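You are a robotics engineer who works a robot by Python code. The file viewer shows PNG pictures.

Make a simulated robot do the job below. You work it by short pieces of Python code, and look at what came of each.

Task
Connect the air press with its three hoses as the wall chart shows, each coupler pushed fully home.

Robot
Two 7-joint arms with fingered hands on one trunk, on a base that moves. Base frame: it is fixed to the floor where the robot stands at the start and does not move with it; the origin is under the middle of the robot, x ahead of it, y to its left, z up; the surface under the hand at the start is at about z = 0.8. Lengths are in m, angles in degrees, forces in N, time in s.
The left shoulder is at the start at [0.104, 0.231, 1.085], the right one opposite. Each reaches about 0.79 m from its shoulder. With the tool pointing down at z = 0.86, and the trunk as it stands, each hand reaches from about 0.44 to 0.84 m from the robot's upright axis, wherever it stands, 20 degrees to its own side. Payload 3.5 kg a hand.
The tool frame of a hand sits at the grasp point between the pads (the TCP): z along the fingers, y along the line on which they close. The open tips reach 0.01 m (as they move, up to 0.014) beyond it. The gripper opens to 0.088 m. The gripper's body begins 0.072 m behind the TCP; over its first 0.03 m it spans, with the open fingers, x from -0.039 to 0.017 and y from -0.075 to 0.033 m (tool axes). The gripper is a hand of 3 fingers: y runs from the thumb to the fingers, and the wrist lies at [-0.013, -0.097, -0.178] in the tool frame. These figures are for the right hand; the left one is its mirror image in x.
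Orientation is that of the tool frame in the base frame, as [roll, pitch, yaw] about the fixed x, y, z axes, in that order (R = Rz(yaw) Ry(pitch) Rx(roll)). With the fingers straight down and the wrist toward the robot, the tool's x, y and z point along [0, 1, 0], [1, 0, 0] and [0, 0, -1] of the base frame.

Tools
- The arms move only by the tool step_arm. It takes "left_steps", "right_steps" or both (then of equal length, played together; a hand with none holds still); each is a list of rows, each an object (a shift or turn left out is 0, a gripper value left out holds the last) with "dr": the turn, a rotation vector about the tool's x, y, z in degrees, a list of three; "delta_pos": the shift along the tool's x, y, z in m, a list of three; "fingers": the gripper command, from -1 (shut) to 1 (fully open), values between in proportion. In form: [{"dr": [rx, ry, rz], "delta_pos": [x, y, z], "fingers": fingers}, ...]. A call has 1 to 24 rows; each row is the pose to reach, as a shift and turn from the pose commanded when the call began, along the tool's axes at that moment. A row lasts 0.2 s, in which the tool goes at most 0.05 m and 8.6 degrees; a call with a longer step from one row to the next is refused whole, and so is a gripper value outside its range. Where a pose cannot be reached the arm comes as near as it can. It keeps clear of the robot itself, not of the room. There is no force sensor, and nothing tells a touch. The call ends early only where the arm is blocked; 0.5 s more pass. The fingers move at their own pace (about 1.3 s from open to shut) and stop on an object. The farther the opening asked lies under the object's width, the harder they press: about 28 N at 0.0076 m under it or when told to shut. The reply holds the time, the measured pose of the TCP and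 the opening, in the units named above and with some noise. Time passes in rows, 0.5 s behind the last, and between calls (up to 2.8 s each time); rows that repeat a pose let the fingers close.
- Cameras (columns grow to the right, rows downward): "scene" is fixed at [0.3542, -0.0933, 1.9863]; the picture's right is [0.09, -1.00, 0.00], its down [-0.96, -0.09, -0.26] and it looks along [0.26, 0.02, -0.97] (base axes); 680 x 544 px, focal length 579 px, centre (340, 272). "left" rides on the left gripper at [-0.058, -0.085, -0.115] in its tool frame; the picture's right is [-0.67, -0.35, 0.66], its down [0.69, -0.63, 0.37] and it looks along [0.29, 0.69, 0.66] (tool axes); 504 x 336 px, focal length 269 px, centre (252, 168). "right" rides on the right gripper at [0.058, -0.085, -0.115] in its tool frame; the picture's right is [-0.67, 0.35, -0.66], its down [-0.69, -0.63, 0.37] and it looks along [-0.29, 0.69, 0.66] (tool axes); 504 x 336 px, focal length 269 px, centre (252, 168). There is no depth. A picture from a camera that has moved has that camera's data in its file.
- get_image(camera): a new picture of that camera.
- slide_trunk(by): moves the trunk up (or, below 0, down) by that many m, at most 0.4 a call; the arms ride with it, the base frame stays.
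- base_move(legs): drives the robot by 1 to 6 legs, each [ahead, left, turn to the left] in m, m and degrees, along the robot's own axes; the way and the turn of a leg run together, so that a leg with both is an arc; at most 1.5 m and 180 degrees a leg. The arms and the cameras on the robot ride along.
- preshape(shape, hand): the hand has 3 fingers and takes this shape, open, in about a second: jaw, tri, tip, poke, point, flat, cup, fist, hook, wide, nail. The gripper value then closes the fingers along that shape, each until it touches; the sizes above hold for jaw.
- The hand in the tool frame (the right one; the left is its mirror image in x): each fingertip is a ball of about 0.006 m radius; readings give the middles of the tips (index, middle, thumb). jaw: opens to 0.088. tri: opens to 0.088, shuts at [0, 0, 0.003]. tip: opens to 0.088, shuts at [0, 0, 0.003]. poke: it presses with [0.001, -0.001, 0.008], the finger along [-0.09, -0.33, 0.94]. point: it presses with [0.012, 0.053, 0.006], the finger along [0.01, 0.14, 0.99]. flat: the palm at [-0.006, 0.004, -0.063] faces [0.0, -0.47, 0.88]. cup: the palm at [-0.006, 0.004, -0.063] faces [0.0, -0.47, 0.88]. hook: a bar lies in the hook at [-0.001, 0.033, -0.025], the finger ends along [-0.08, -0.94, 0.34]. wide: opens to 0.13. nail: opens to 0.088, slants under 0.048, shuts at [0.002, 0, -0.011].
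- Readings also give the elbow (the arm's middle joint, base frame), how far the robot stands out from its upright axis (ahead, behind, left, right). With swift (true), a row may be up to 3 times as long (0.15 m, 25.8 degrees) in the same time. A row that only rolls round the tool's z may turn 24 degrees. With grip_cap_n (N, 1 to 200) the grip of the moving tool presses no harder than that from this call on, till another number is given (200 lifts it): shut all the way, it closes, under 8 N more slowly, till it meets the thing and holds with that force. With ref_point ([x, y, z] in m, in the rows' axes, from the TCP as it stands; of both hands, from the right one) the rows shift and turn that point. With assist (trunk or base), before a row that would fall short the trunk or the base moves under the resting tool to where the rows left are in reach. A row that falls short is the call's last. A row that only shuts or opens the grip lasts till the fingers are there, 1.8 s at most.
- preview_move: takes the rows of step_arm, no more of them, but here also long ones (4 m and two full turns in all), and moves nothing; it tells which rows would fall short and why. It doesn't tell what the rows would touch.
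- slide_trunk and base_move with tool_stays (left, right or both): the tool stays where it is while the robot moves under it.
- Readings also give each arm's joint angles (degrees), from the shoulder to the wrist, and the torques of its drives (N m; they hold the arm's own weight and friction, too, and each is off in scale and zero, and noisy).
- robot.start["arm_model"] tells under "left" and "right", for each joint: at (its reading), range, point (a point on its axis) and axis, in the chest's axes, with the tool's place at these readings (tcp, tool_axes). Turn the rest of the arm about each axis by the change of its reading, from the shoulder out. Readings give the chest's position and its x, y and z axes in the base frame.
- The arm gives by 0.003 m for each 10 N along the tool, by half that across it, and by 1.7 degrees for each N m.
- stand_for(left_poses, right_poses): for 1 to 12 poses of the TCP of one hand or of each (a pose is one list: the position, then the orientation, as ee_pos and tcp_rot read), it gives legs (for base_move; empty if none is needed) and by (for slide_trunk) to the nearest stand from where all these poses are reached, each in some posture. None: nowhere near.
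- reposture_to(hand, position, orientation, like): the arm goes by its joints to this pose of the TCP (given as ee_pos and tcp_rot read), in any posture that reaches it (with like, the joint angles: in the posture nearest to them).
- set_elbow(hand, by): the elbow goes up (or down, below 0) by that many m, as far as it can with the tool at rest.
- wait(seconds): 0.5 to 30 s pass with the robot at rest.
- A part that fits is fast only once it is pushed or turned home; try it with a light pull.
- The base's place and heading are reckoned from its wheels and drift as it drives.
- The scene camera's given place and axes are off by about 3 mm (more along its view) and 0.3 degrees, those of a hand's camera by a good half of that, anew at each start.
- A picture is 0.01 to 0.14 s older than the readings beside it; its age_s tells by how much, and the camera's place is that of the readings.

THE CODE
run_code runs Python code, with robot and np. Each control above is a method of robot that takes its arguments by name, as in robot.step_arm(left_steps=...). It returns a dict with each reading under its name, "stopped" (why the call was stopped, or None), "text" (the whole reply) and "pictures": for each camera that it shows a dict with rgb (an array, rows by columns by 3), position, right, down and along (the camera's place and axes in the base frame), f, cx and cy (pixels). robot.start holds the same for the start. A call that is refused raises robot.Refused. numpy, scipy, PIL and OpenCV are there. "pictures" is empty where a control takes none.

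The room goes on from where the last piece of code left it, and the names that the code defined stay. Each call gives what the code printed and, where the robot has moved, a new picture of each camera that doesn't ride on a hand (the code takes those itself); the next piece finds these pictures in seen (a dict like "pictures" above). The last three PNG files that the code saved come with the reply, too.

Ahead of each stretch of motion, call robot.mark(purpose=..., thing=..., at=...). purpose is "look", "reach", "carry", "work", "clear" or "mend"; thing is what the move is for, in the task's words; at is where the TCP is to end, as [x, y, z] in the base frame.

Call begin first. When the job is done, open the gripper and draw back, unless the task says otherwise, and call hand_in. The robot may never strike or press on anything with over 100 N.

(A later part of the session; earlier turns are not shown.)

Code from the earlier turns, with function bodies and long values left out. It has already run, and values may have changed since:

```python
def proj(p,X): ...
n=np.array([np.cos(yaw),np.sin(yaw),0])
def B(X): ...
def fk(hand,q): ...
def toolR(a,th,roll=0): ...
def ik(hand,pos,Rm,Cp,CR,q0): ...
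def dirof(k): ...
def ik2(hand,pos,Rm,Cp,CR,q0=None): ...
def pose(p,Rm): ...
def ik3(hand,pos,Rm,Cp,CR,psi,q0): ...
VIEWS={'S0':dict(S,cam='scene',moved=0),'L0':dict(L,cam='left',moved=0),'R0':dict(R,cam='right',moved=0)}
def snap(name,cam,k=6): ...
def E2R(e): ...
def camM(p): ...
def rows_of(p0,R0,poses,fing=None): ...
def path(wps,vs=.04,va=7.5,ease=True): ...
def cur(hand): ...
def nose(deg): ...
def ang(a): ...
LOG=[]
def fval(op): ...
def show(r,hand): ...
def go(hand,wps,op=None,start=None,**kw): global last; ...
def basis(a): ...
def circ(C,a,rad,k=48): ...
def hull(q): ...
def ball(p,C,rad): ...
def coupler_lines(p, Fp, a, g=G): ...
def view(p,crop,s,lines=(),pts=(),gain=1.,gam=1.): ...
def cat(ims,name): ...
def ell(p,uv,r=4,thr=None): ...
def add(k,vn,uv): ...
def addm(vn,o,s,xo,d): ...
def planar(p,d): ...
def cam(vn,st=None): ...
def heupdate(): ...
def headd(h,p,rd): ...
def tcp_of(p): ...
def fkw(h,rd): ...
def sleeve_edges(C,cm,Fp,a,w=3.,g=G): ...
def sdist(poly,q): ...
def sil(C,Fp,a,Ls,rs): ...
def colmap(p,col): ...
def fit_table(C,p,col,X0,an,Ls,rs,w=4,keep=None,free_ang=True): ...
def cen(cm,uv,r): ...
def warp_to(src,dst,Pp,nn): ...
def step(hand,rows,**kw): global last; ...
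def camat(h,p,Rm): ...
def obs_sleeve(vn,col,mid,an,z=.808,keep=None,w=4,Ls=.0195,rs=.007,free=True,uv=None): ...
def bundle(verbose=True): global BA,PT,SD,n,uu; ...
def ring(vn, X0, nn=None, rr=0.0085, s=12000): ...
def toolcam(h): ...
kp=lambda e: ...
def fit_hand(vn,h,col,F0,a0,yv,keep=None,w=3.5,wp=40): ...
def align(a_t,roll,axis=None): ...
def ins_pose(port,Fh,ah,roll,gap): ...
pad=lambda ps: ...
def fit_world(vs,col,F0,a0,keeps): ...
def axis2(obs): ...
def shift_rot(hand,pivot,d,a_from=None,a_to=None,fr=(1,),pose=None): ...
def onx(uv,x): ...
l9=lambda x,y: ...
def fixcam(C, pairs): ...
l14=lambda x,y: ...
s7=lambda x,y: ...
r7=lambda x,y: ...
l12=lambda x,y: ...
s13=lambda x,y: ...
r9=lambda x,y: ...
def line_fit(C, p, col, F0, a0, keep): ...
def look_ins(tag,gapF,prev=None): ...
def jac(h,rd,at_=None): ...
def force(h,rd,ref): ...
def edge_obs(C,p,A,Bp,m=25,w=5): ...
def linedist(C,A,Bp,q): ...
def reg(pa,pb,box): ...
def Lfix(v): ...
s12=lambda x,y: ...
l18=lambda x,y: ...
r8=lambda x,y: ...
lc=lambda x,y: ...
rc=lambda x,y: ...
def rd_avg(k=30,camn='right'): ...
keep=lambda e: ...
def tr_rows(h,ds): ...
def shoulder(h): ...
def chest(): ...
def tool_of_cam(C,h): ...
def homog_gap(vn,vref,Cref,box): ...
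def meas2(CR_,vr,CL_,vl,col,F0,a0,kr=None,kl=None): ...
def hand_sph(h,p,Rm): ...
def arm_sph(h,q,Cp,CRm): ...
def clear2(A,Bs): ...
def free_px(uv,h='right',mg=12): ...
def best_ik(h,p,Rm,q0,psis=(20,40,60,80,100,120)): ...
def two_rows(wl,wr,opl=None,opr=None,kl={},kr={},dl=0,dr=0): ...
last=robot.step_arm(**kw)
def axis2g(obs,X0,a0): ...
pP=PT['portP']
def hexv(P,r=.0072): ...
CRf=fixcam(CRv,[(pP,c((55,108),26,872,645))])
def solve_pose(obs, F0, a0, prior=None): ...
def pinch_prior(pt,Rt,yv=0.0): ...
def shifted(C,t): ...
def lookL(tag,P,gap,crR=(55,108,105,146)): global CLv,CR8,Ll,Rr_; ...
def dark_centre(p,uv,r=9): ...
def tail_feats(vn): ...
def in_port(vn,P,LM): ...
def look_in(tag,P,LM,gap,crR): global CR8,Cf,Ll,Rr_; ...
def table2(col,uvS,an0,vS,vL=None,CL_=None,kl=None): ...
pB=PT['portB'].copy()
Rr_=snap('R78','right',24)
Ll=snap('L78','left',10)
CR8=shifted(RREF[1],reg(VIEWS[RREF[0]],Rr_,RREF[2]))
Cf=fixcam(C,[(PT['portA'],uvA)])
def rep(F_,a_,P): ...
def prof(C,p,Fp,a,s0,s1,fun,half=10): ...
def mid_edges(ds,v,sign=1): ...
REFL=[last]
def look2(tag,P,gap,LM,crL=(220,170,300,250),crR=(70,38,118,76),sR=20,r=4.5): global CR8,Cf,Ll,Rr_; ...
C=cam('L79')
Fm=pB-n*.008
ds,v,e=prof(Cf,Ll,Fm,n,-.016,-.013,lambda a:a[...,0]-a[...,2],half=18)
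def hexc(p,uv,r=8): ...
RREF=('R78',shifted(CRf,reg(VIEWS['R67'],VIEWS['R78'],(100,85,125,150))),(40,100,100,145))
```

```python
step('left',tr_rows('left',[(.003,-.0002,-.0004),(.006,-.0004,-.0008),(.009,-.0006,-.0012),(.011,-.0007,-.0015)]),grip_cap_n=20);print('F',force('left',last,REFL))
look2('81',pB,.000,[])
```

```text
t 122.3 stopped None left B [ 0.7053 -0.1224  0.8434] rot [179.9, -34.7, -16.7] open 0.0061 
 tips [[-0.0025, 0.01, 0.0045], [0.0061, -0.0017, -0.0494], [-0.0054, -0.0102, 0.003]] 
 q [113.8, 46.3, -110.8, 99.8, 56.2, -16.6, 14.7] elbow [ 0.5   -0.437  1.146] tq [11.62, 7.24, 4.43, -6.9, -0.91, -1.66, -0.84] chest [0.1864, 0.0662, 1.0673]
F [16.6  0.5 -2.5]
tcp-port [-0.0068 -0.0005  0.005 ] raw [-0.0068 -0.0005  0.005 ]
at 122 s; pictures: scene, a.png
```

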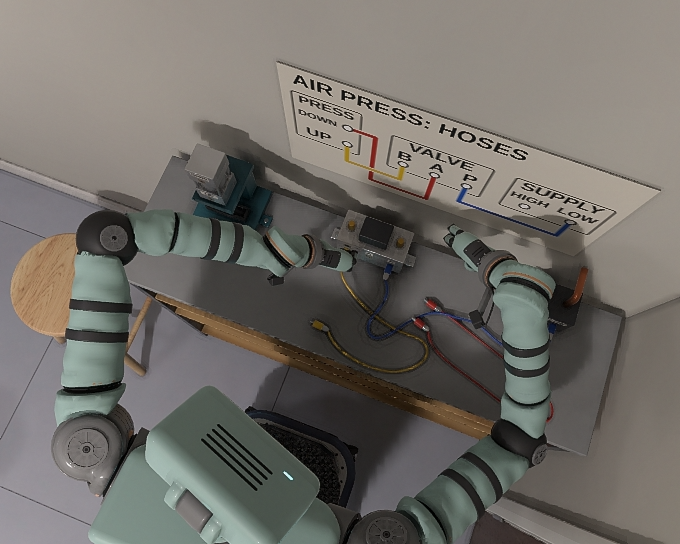

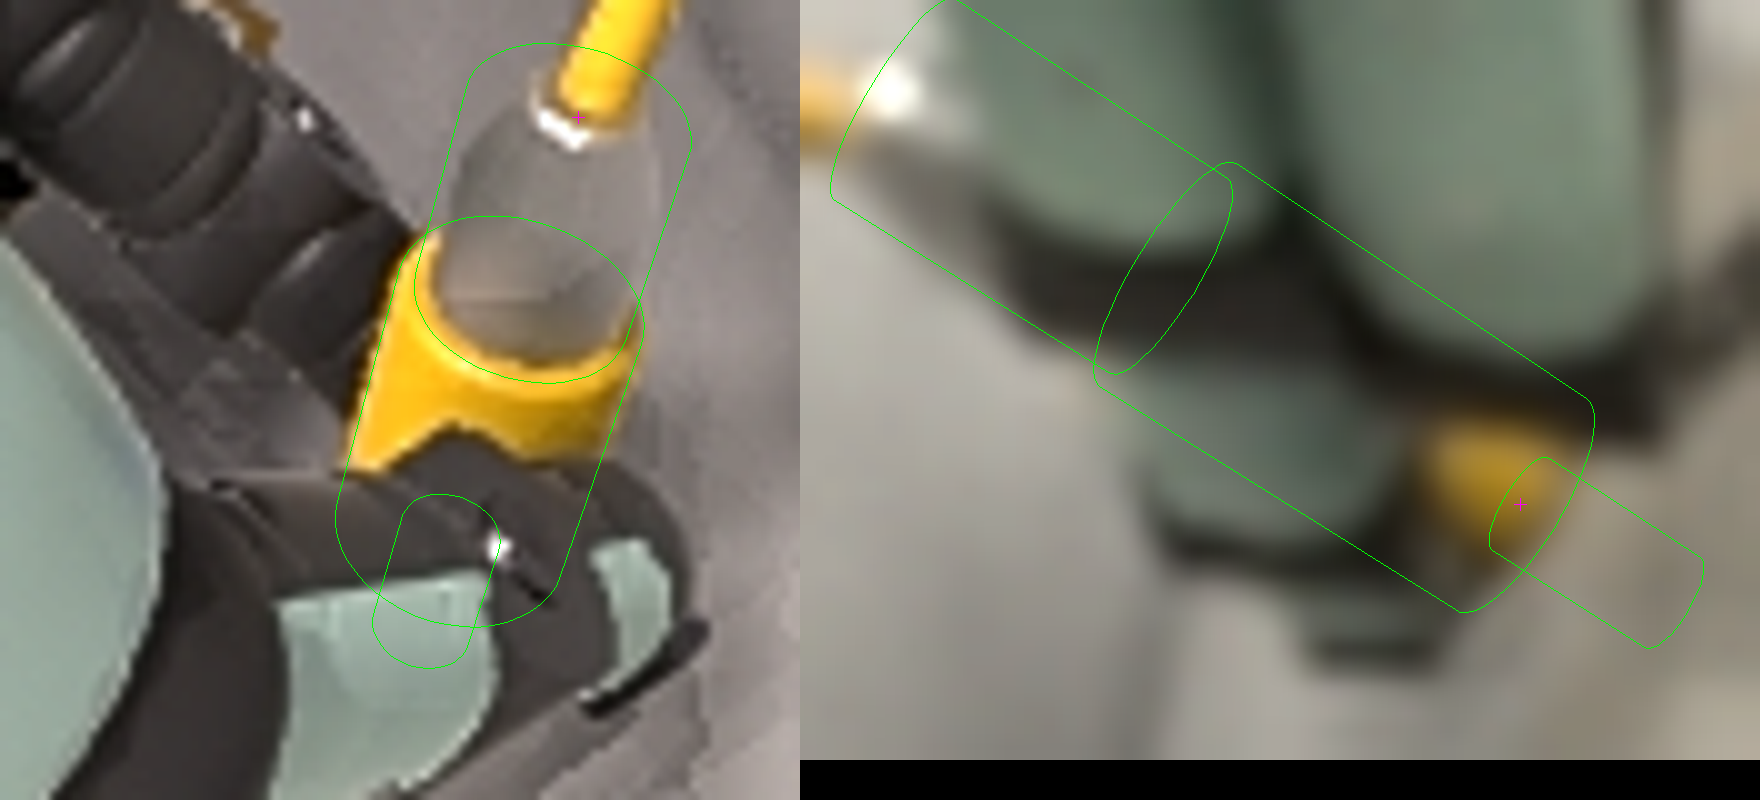

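```python
step('left',tr_rows('left',[(-.004,.0002,.0004),(-.009,.0005,.0008),(-.013,.0007,.0011),(-.016,.0008,.0012)]));print('F',force('left',last,REFL))
look2('82',pB,.000,[])
```

```text
t 123.3 stopped None left B [ 0.7015 -0.1222  0.8424] rot [-179.9, -35.1, -16.4] open 0.0057 
 tips [[-0.0016, 0.0099, 0.0041], [0.0061, -0.0017, -0.0494], [-0.0024, -0.009, 0.002]] 
 q [111.7, 47.9, -107.4, 102.8, 53.6, -21.2, 17.6] elbow [ 0.5   -0.449  1.14 ] tq [8.73, 2.68, 4.58, 0.9, 0.46, 0.62, 0.09] chest [0.1922, 0.0659, 1.0661]
F [-5.1 -0.2 -0.2]
tcp-port [-0.0109 -0.0003  0.0034] raw [-0.0109 -0.0003  0.0034]
at 123 s; pictures: scene, a.png
```

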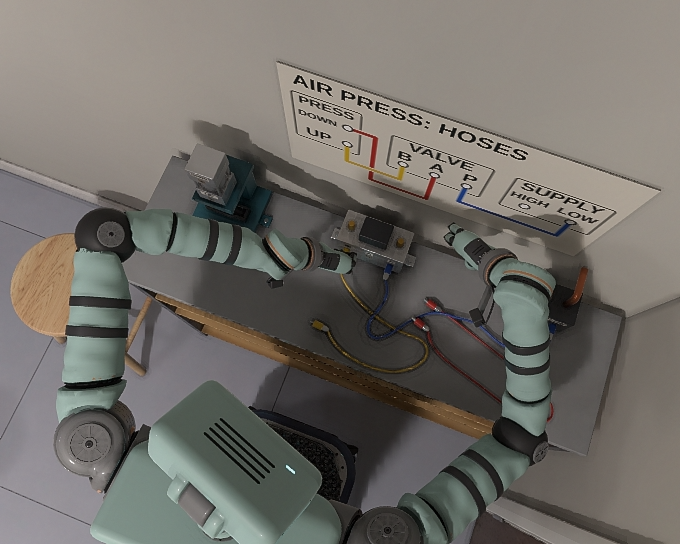

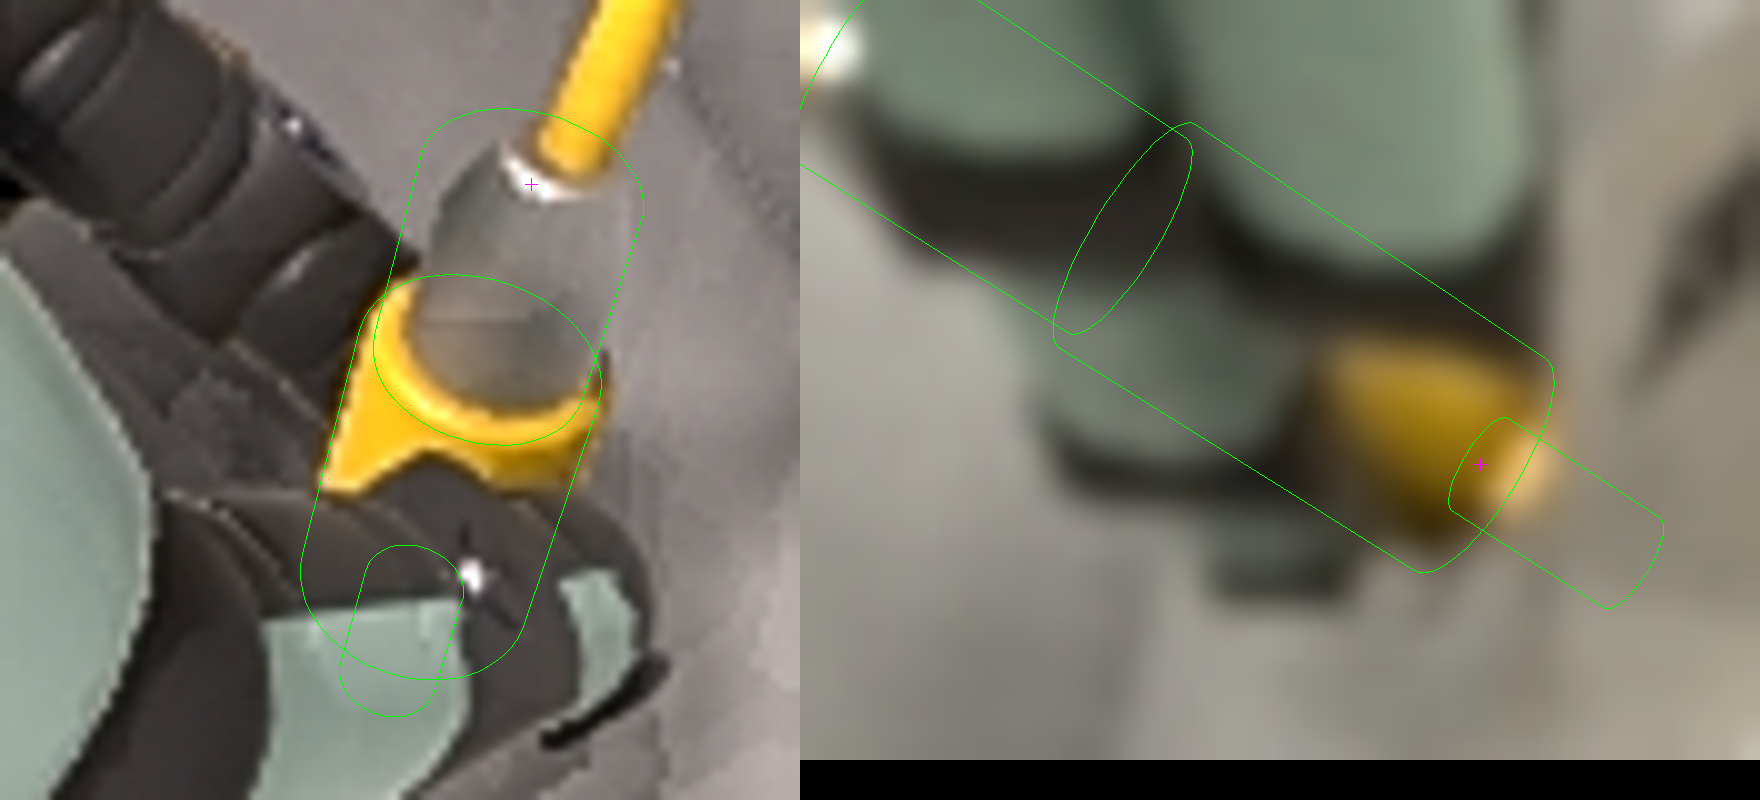

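```python
pt,Rt=cur('left')
robot.mark(purpose='clear',thing='yellow hose coupler in valve B',at=[float(v) for v in pt-n*.006])
rows=tr_rows('left',[(.002,0,0),(.002,0,0),(-.002,0,0)])
for r_ in rows:r_['fingers']=fval(.03)
step('left',rows);print('F',force('left',last,REFL))
look2('83',pB,.000,[])
```

```text
t 124.4 stopped None left B [ 0.6961 -0.1223  0.8419] rot [-179.9, -35.1, -16.4] open 0.0263 
 tips [[-0.0002, 0.0205, 0.0029], [0.0072, -0.0024, -0.0459], [-0.0009, -0.0196, 0.0019]] 
 q [111.1, 48.3, -106.7, 103.8, 53.0, -22.1, 18.3] elbow [ 0.5   -0.452  1.14 ] tq [9.91, 3.39, 4.67, -1.0, 0.09, 0.12, -0.15] chest [0.1913, 0.0641, 1.0655]
F [ 0.5  0.7 -0.9]
tcp-port [-0.0152  0.0007  0.0017] raw [-0.0152  0.0007  0.0017]
at 124 s; pictures: scene, a.png
```

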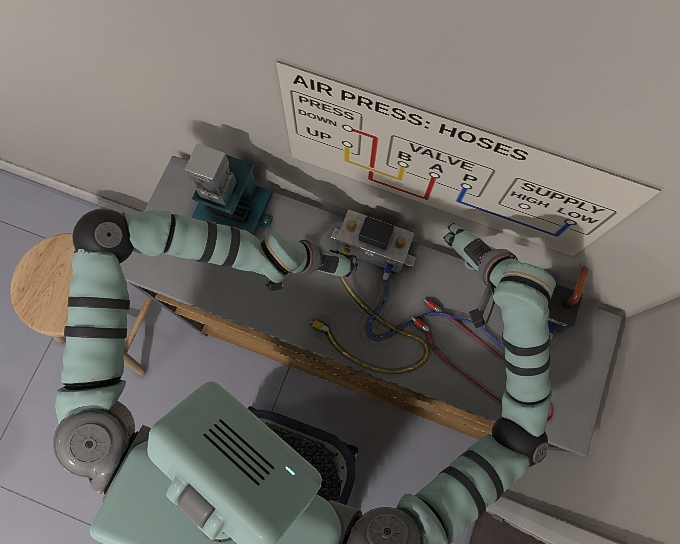

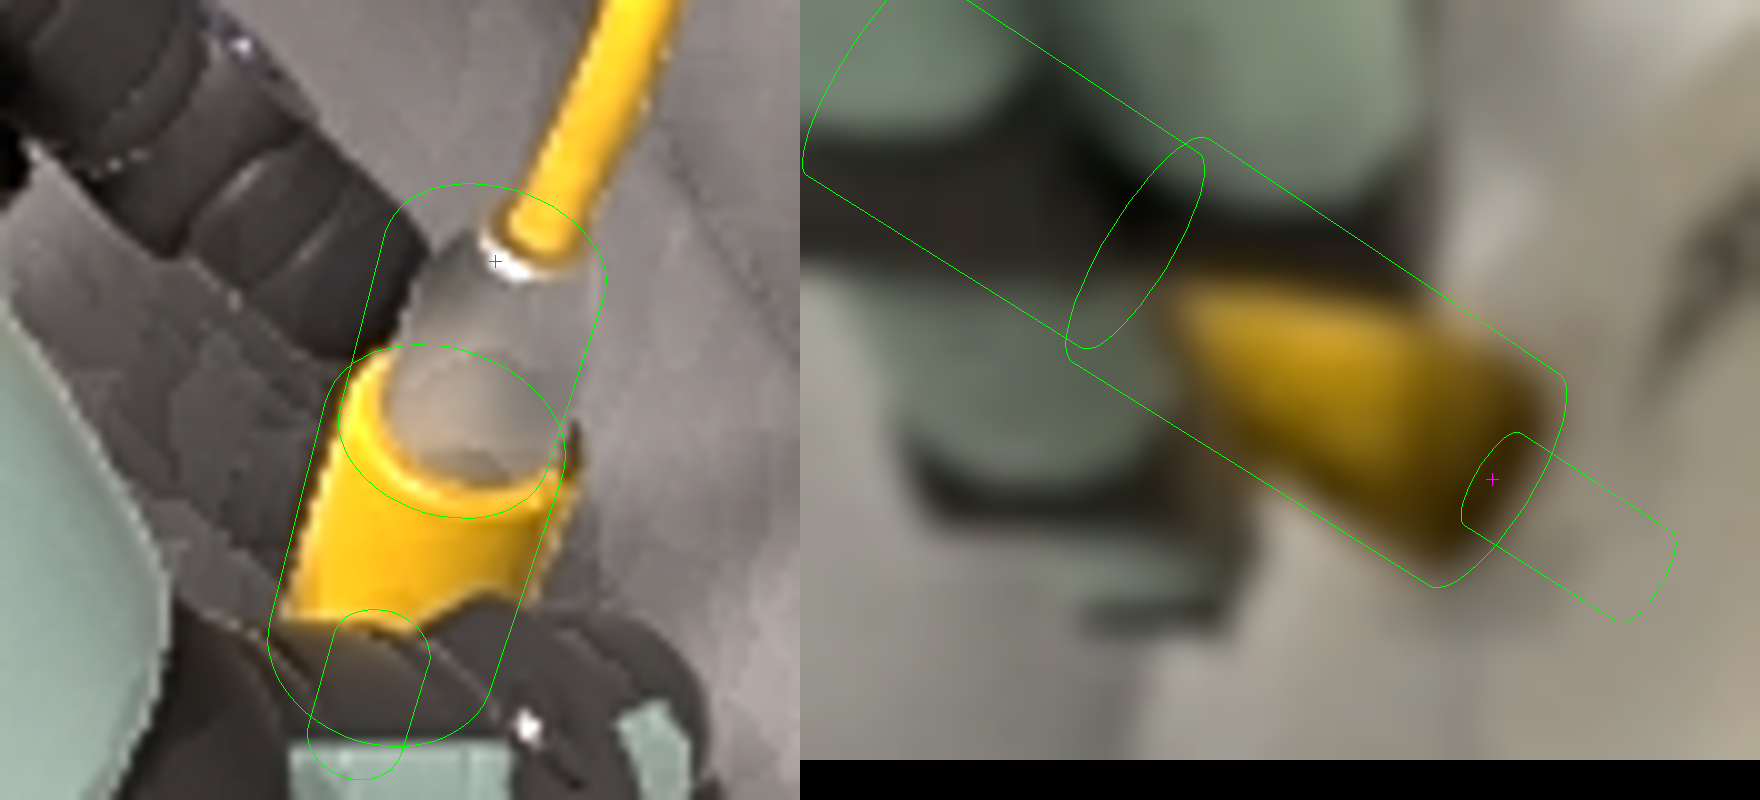

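```python
C=cam('L83')
cat([view(Ll,(190,120,340,320),6,coupler_lines(C,pB,n)+coupler_lines(C,pP,n),pts=[proj(C,PT[k]) for k in ('portB','portA','valve TFL','valve BFL')],gain=2),view(Rr_,(40,30,130,150),10,coupler_lines(CR8,pB,n)+coupler_lines(CR8,pP,n),gain=2.2)],'a.png')
ds,v,e=prof(CR8,Rr_,pB,n,-.007,-.003,lambda a:a.mean(2));print(np.c_[ds,v][::2].round(0).T)
```

```text
[[-10. -10.  -9.  -8.  -8.  -8.  -7.  -6.  -6.  -6.  -5.  -4.  -4.  -4.
   -3.  -2.  -2.  -2.  -1.  -0.   0.   0.   1.   2.   2.   2.   3.   4.
    4.   4.   5.   6.   6.   6.   7.   8.   8.   8.   9.  10.  10.]
 [ 71.  71.  70.  69.  68.  66.  64.  61.  57.  52.  46.  41.  39.  38.
   37.  37.  36.  35.  34.  34.  34.  34.  34.  33.  32.  30.  28.  25.
   23.  23.  28.  37.  48.  59.  68.  72.  73.  72.  71.  69.  69.]]
at 124 s; pictures: a.png
```

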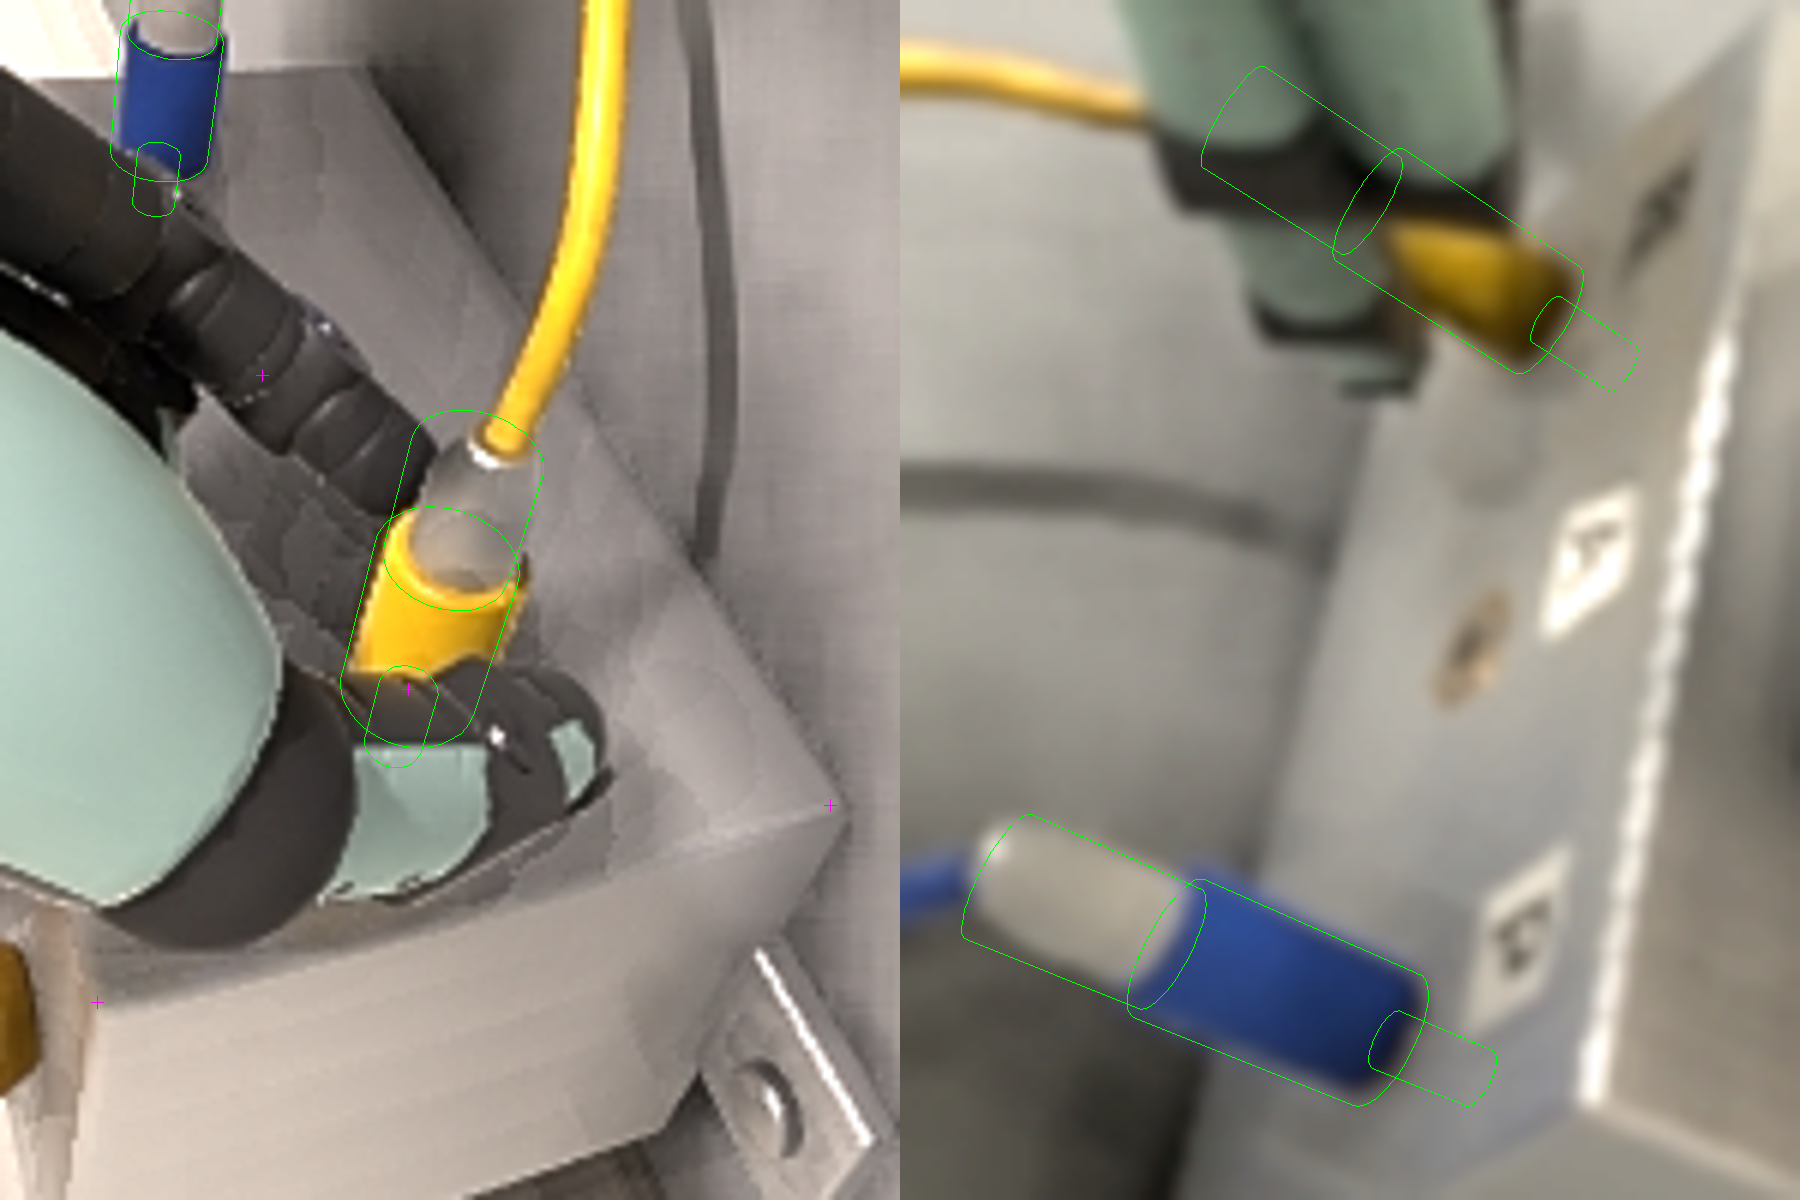

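```python
def edge_series(C,p,P,col,ss,half=18):
    out=[]
    fun={'y':lambda a:a[...,0]-a[...,2],'b':lambda a:a[...,2]-a[...,0],'r':lambda a:a[...,0]-a[...,1]}[col]
    for s in ss:
        ds,v,e=prof(C,p,P,n,s-.0005,s+.0005,fun,half);l,r=mid_edges(ds,v,1);out.append((s*1e3,l,r,(l+r)/2))
    return np.round(out,2)
print(edge_series(cam('L83'),VIEWS['L83'],pB,'y',[-.017,-.015,-.013,-.011,-.009,-.007]))
for k in ('L73','L74'):
    print(k,B(tool_of_cam(cam(k),'left')[0]-pP))
print(edge_series(cam('L74'),VIEWS['L74'],pP,'b',[-.017,-.015,-.013,-.011,-.009,-.007]))
C=cam('L83');C4=cam('L74');u4=proj(C4,pP-n*.019).round().astype(int);u3=proj(C,pB-n*.019).round().astype(int)
cat([view(VIEWS['L83'],(u3[0]-25,u3[1]-35,u3[0]+25,u3[1]+30),16,coupler_lines(C,pB,n),pts=[proj(C,pB-n*.0326),proj(C,pB-n*.0191)],gain=2),view(VIEWS['L74'],(u4[0]-25,u4[1]-35,u4[0]+25,u4[1]+30),16,coupler_lines(C4,pP,n),pts=[proj(C4,pP-n*.0326),proj(C4,pP-n*.0191)],gain=2.4)],'a.png')
```

```text
[[-17.   -13.74  10.32  -1.71]
 [-15.   -13.66  10.43  -1.62]
 [-13.   -13.68  10.46  -1.61]
 [-11.   -13.26  10.52  -1.37]
 [ -9.   -13.16  10.53  -1.31]
 [ -7.    -6.48  10.47   1.99]]
L73 [-0.0128 -0.0027  0.0031]
L74 [-0.0226 -0.0008  0.0047]
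[[-17.   -12.6   12.01  -0.29]
 [-15.   -12.45  11.83  -0.31]
 [-13.   -11.81  11.71  -0.05]
 [-11.     0.41  11.3    5.86]
 [ -9.     0.52  11.36   5.94]
 [ -7.    -8.92  11.32   1.2 ]]
at 124 s; pictures: a.png
```

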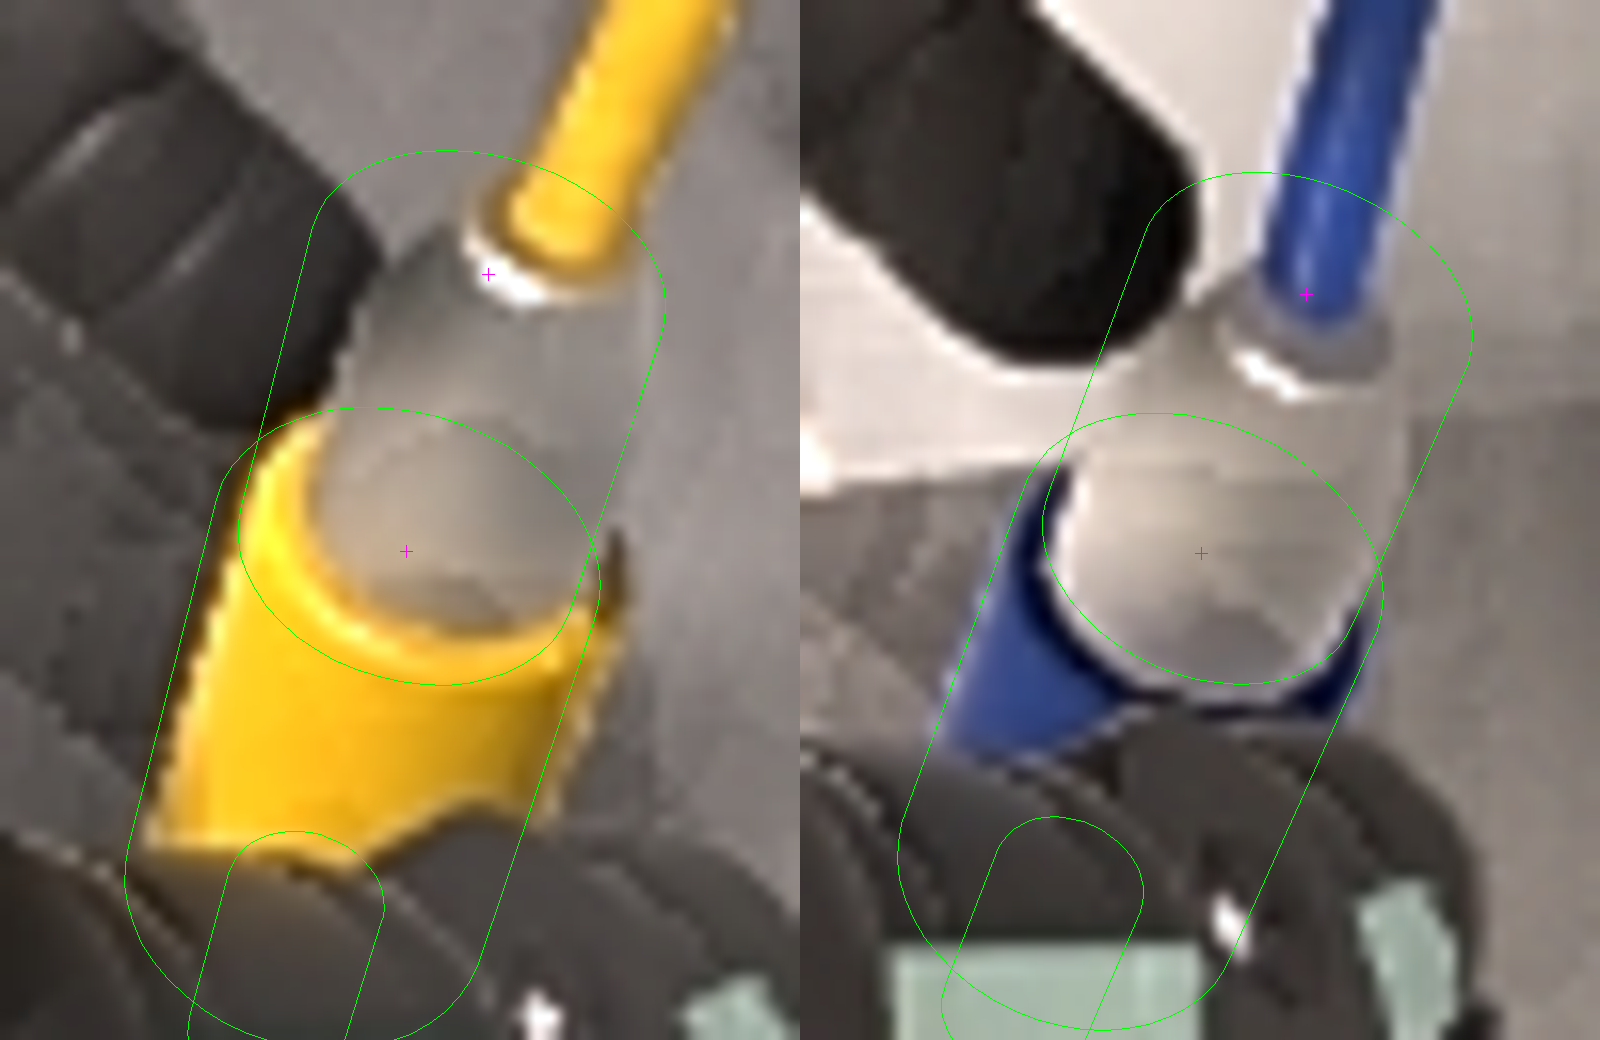

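```python
ims=[]
for k in ('R71','R72','R73','R74'):
    t=reg(VIEWS['R67'],VIEWS[k],(125,40,195,130));Cc=shifted(CRf,t);print(k,t.round(2))
    ims.append(view(VIEWS[k],(40,100,110,160),7,coupler_lines(Cc,pP,n),gain=2.4))
cat(ims,'a.png');ims=[]
for k in ('R80','R81','R82','R83'):
    t=reg(VIEWS['R67'],VIEWS[k],(125,40,195,130));Cc=shifted(CRf,t);print(k,t.round(2))
    ims.append(view(VIEWS[k],(55,25,125,85),7,coupler_lines(Cc,pB,n),gain=2.4))
cat(ims,'b.png')
for r_ in LOG[-16:]:
    print(r_['t'],B(r_['left_ee_pos']).round(4),r_['left_opening'],r_['left_joint torques'])
```

```text
R71 [0.79 0.51]
R72 [0.95 1.43]
R73 [-0.14 -0.54]
R74 [0.44 0.39]
R80 [0.56 1.45]
R81 [0.88 2.15]
R82 [-0.12 -0.07]
R83 [-0.05  0.7 ]
103.3 [ 0.6903 -0.0277  0.8432] 0.0029 [10.21, 4.12, 5.98, 0.2, 0.14, 0.04, -0.12]
104.3 [ 0.6934 -0.0271  0.8453] 0.0057 [10.52, 4.96, 5.57, -0.92, -0.38, -0.06, -0.29]
105.4 [ 0.6975 -0.0271  0.8438] 0.0057 [11.17, 4.94, 5.72, -1.97, -0.59, -0.19, -0.38]
106.1 [ 0.7028 -0.0261  0.8427] 0.0057 [10.54, 7.66, 5.31, -2.9, -1.01, -0.69, -0.45]
107.0 [ 0.7043 -0.0284  0.8436] 0.0058 [11.36, 8.83, 5.26, -4.65, -1.53, -0.9, -0.68]
108.0 [ 0.6989 -0.0295  0.8432] 0.0049 [9.64, 2.21, 5.68, 1.79, 0.61, 0.59, 0.1]
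109.0 [ 0.6905 -0.0271  0.8446] 0.0256 [10.17, 3.56, 5.52, -0.45, 0.11, 0.18, -0.18]
112.1 [ 0.5843 -0.1166  0.8327] 0.0227 [8.55, 5.43, 4.49, -0.61, -0.08, -0.36, -0.22]
113.2 [ 0.5866 -0.1136  0.8092] 0.0229 [8.51, 4.21, 4.48, -0.56, 0.1, -0.13, -0.11]
114.3 [ 0.587  -0.1134  0.8097] 0.0086 [7.9, 4.19, 3.8, -0.25, 0.33, 0.05, -0.11]
118.6 [ 0.675  -0.122   0.8423] 0.0088 [9.63, 3.63, 5.14, -0.7, 0.09, 0.04, -0.19]
119.9 [ 0.6926 -0.1226  0.8416] 0.0072 [9.92, 4.28, 4.93, -2.52, -0.19, -0.39, -0.37]
121.0 [ 0.6995 -0.1229  0.845 ] 0.0074 [10.83, 6.59, 4.64, -4.17, -0.48, -1.16, -0.49]
122.3 [ 0.7053 -0.1224  0.8434] 0.0061 [11.62, 7.24, 4.43, -6.9, -0.91, -1.66, -0.84]
123.3 [ 0.7015 -0.1222  0.8424] 0.0057 [8.73, 2.68, 4.58, 0.9, 0.46, 0.62, 0.09]
124.4 [ 0.6961 -0.1223  0.8419] 0.0263 [9.91, 3.39, 4.67, -1.0, 0.09, 0.12, -0.15]
at 124 s; pictures: a.png, b.png
```

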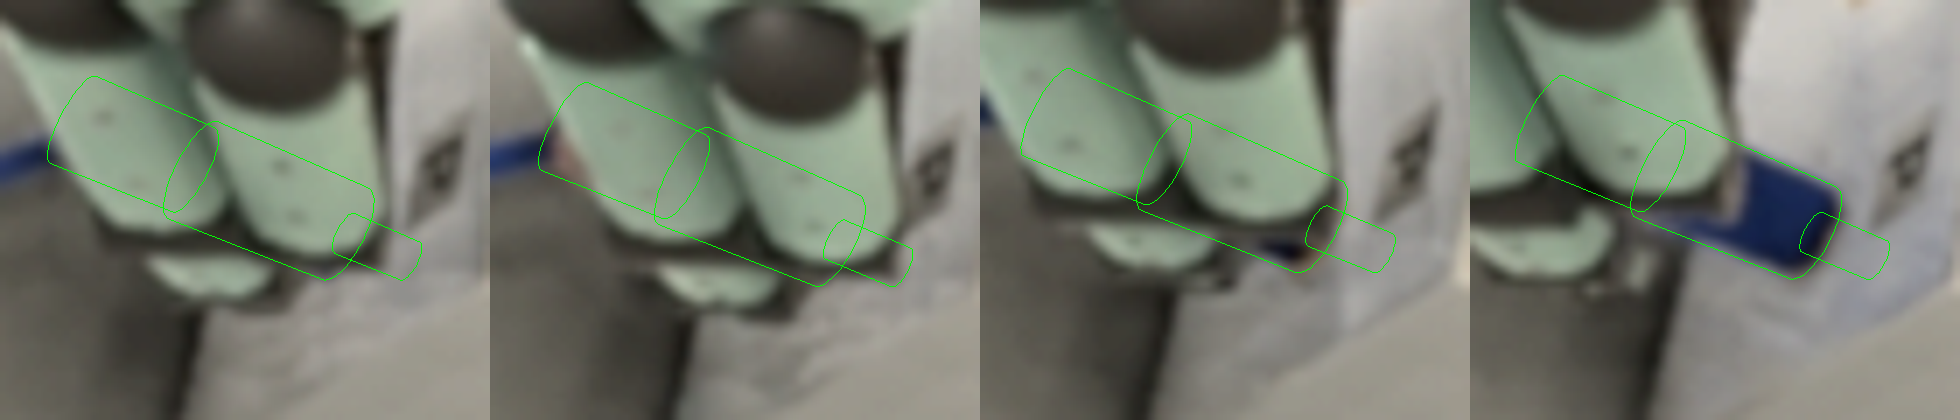

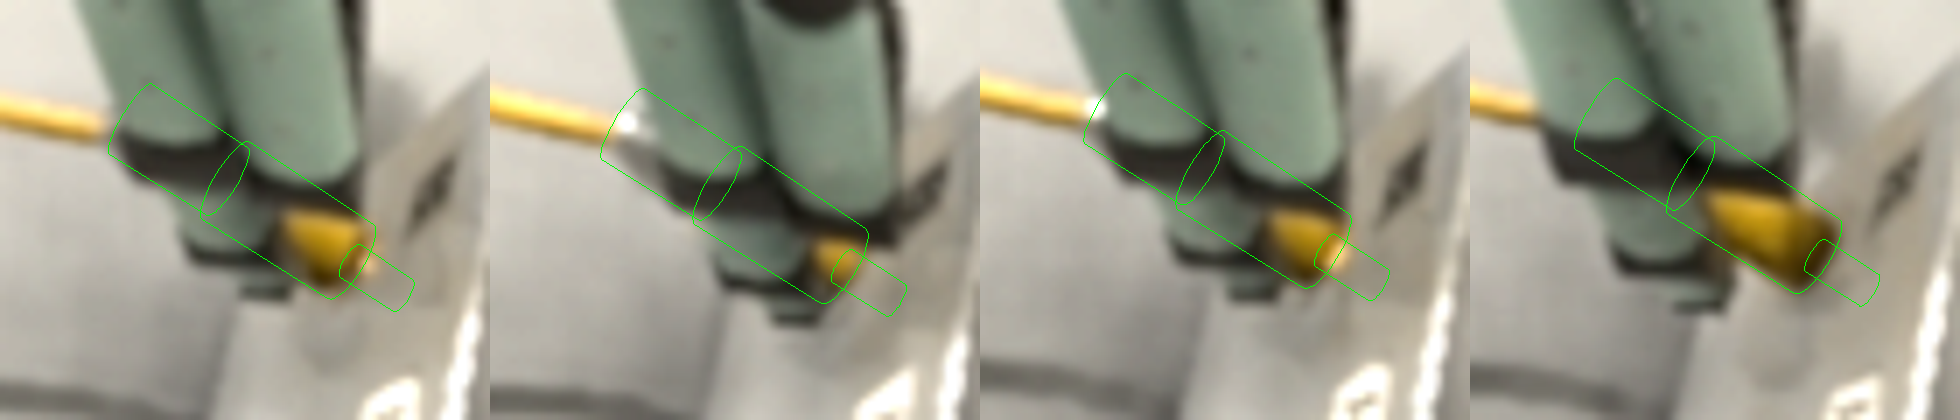

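```python
S=snap('S83','scene',10)
view(S,(290,230,590,440),6,gain=1.5).save('a.png')
cat([view(VIEWS['L78'],(140,0,280,110),7,gain=1.5),view(VIEWS['L83'],(150,0,290,110),7,gain=1.5)],'b.png')
```

```text
at 124 s; pictures: a.png, b.png
```

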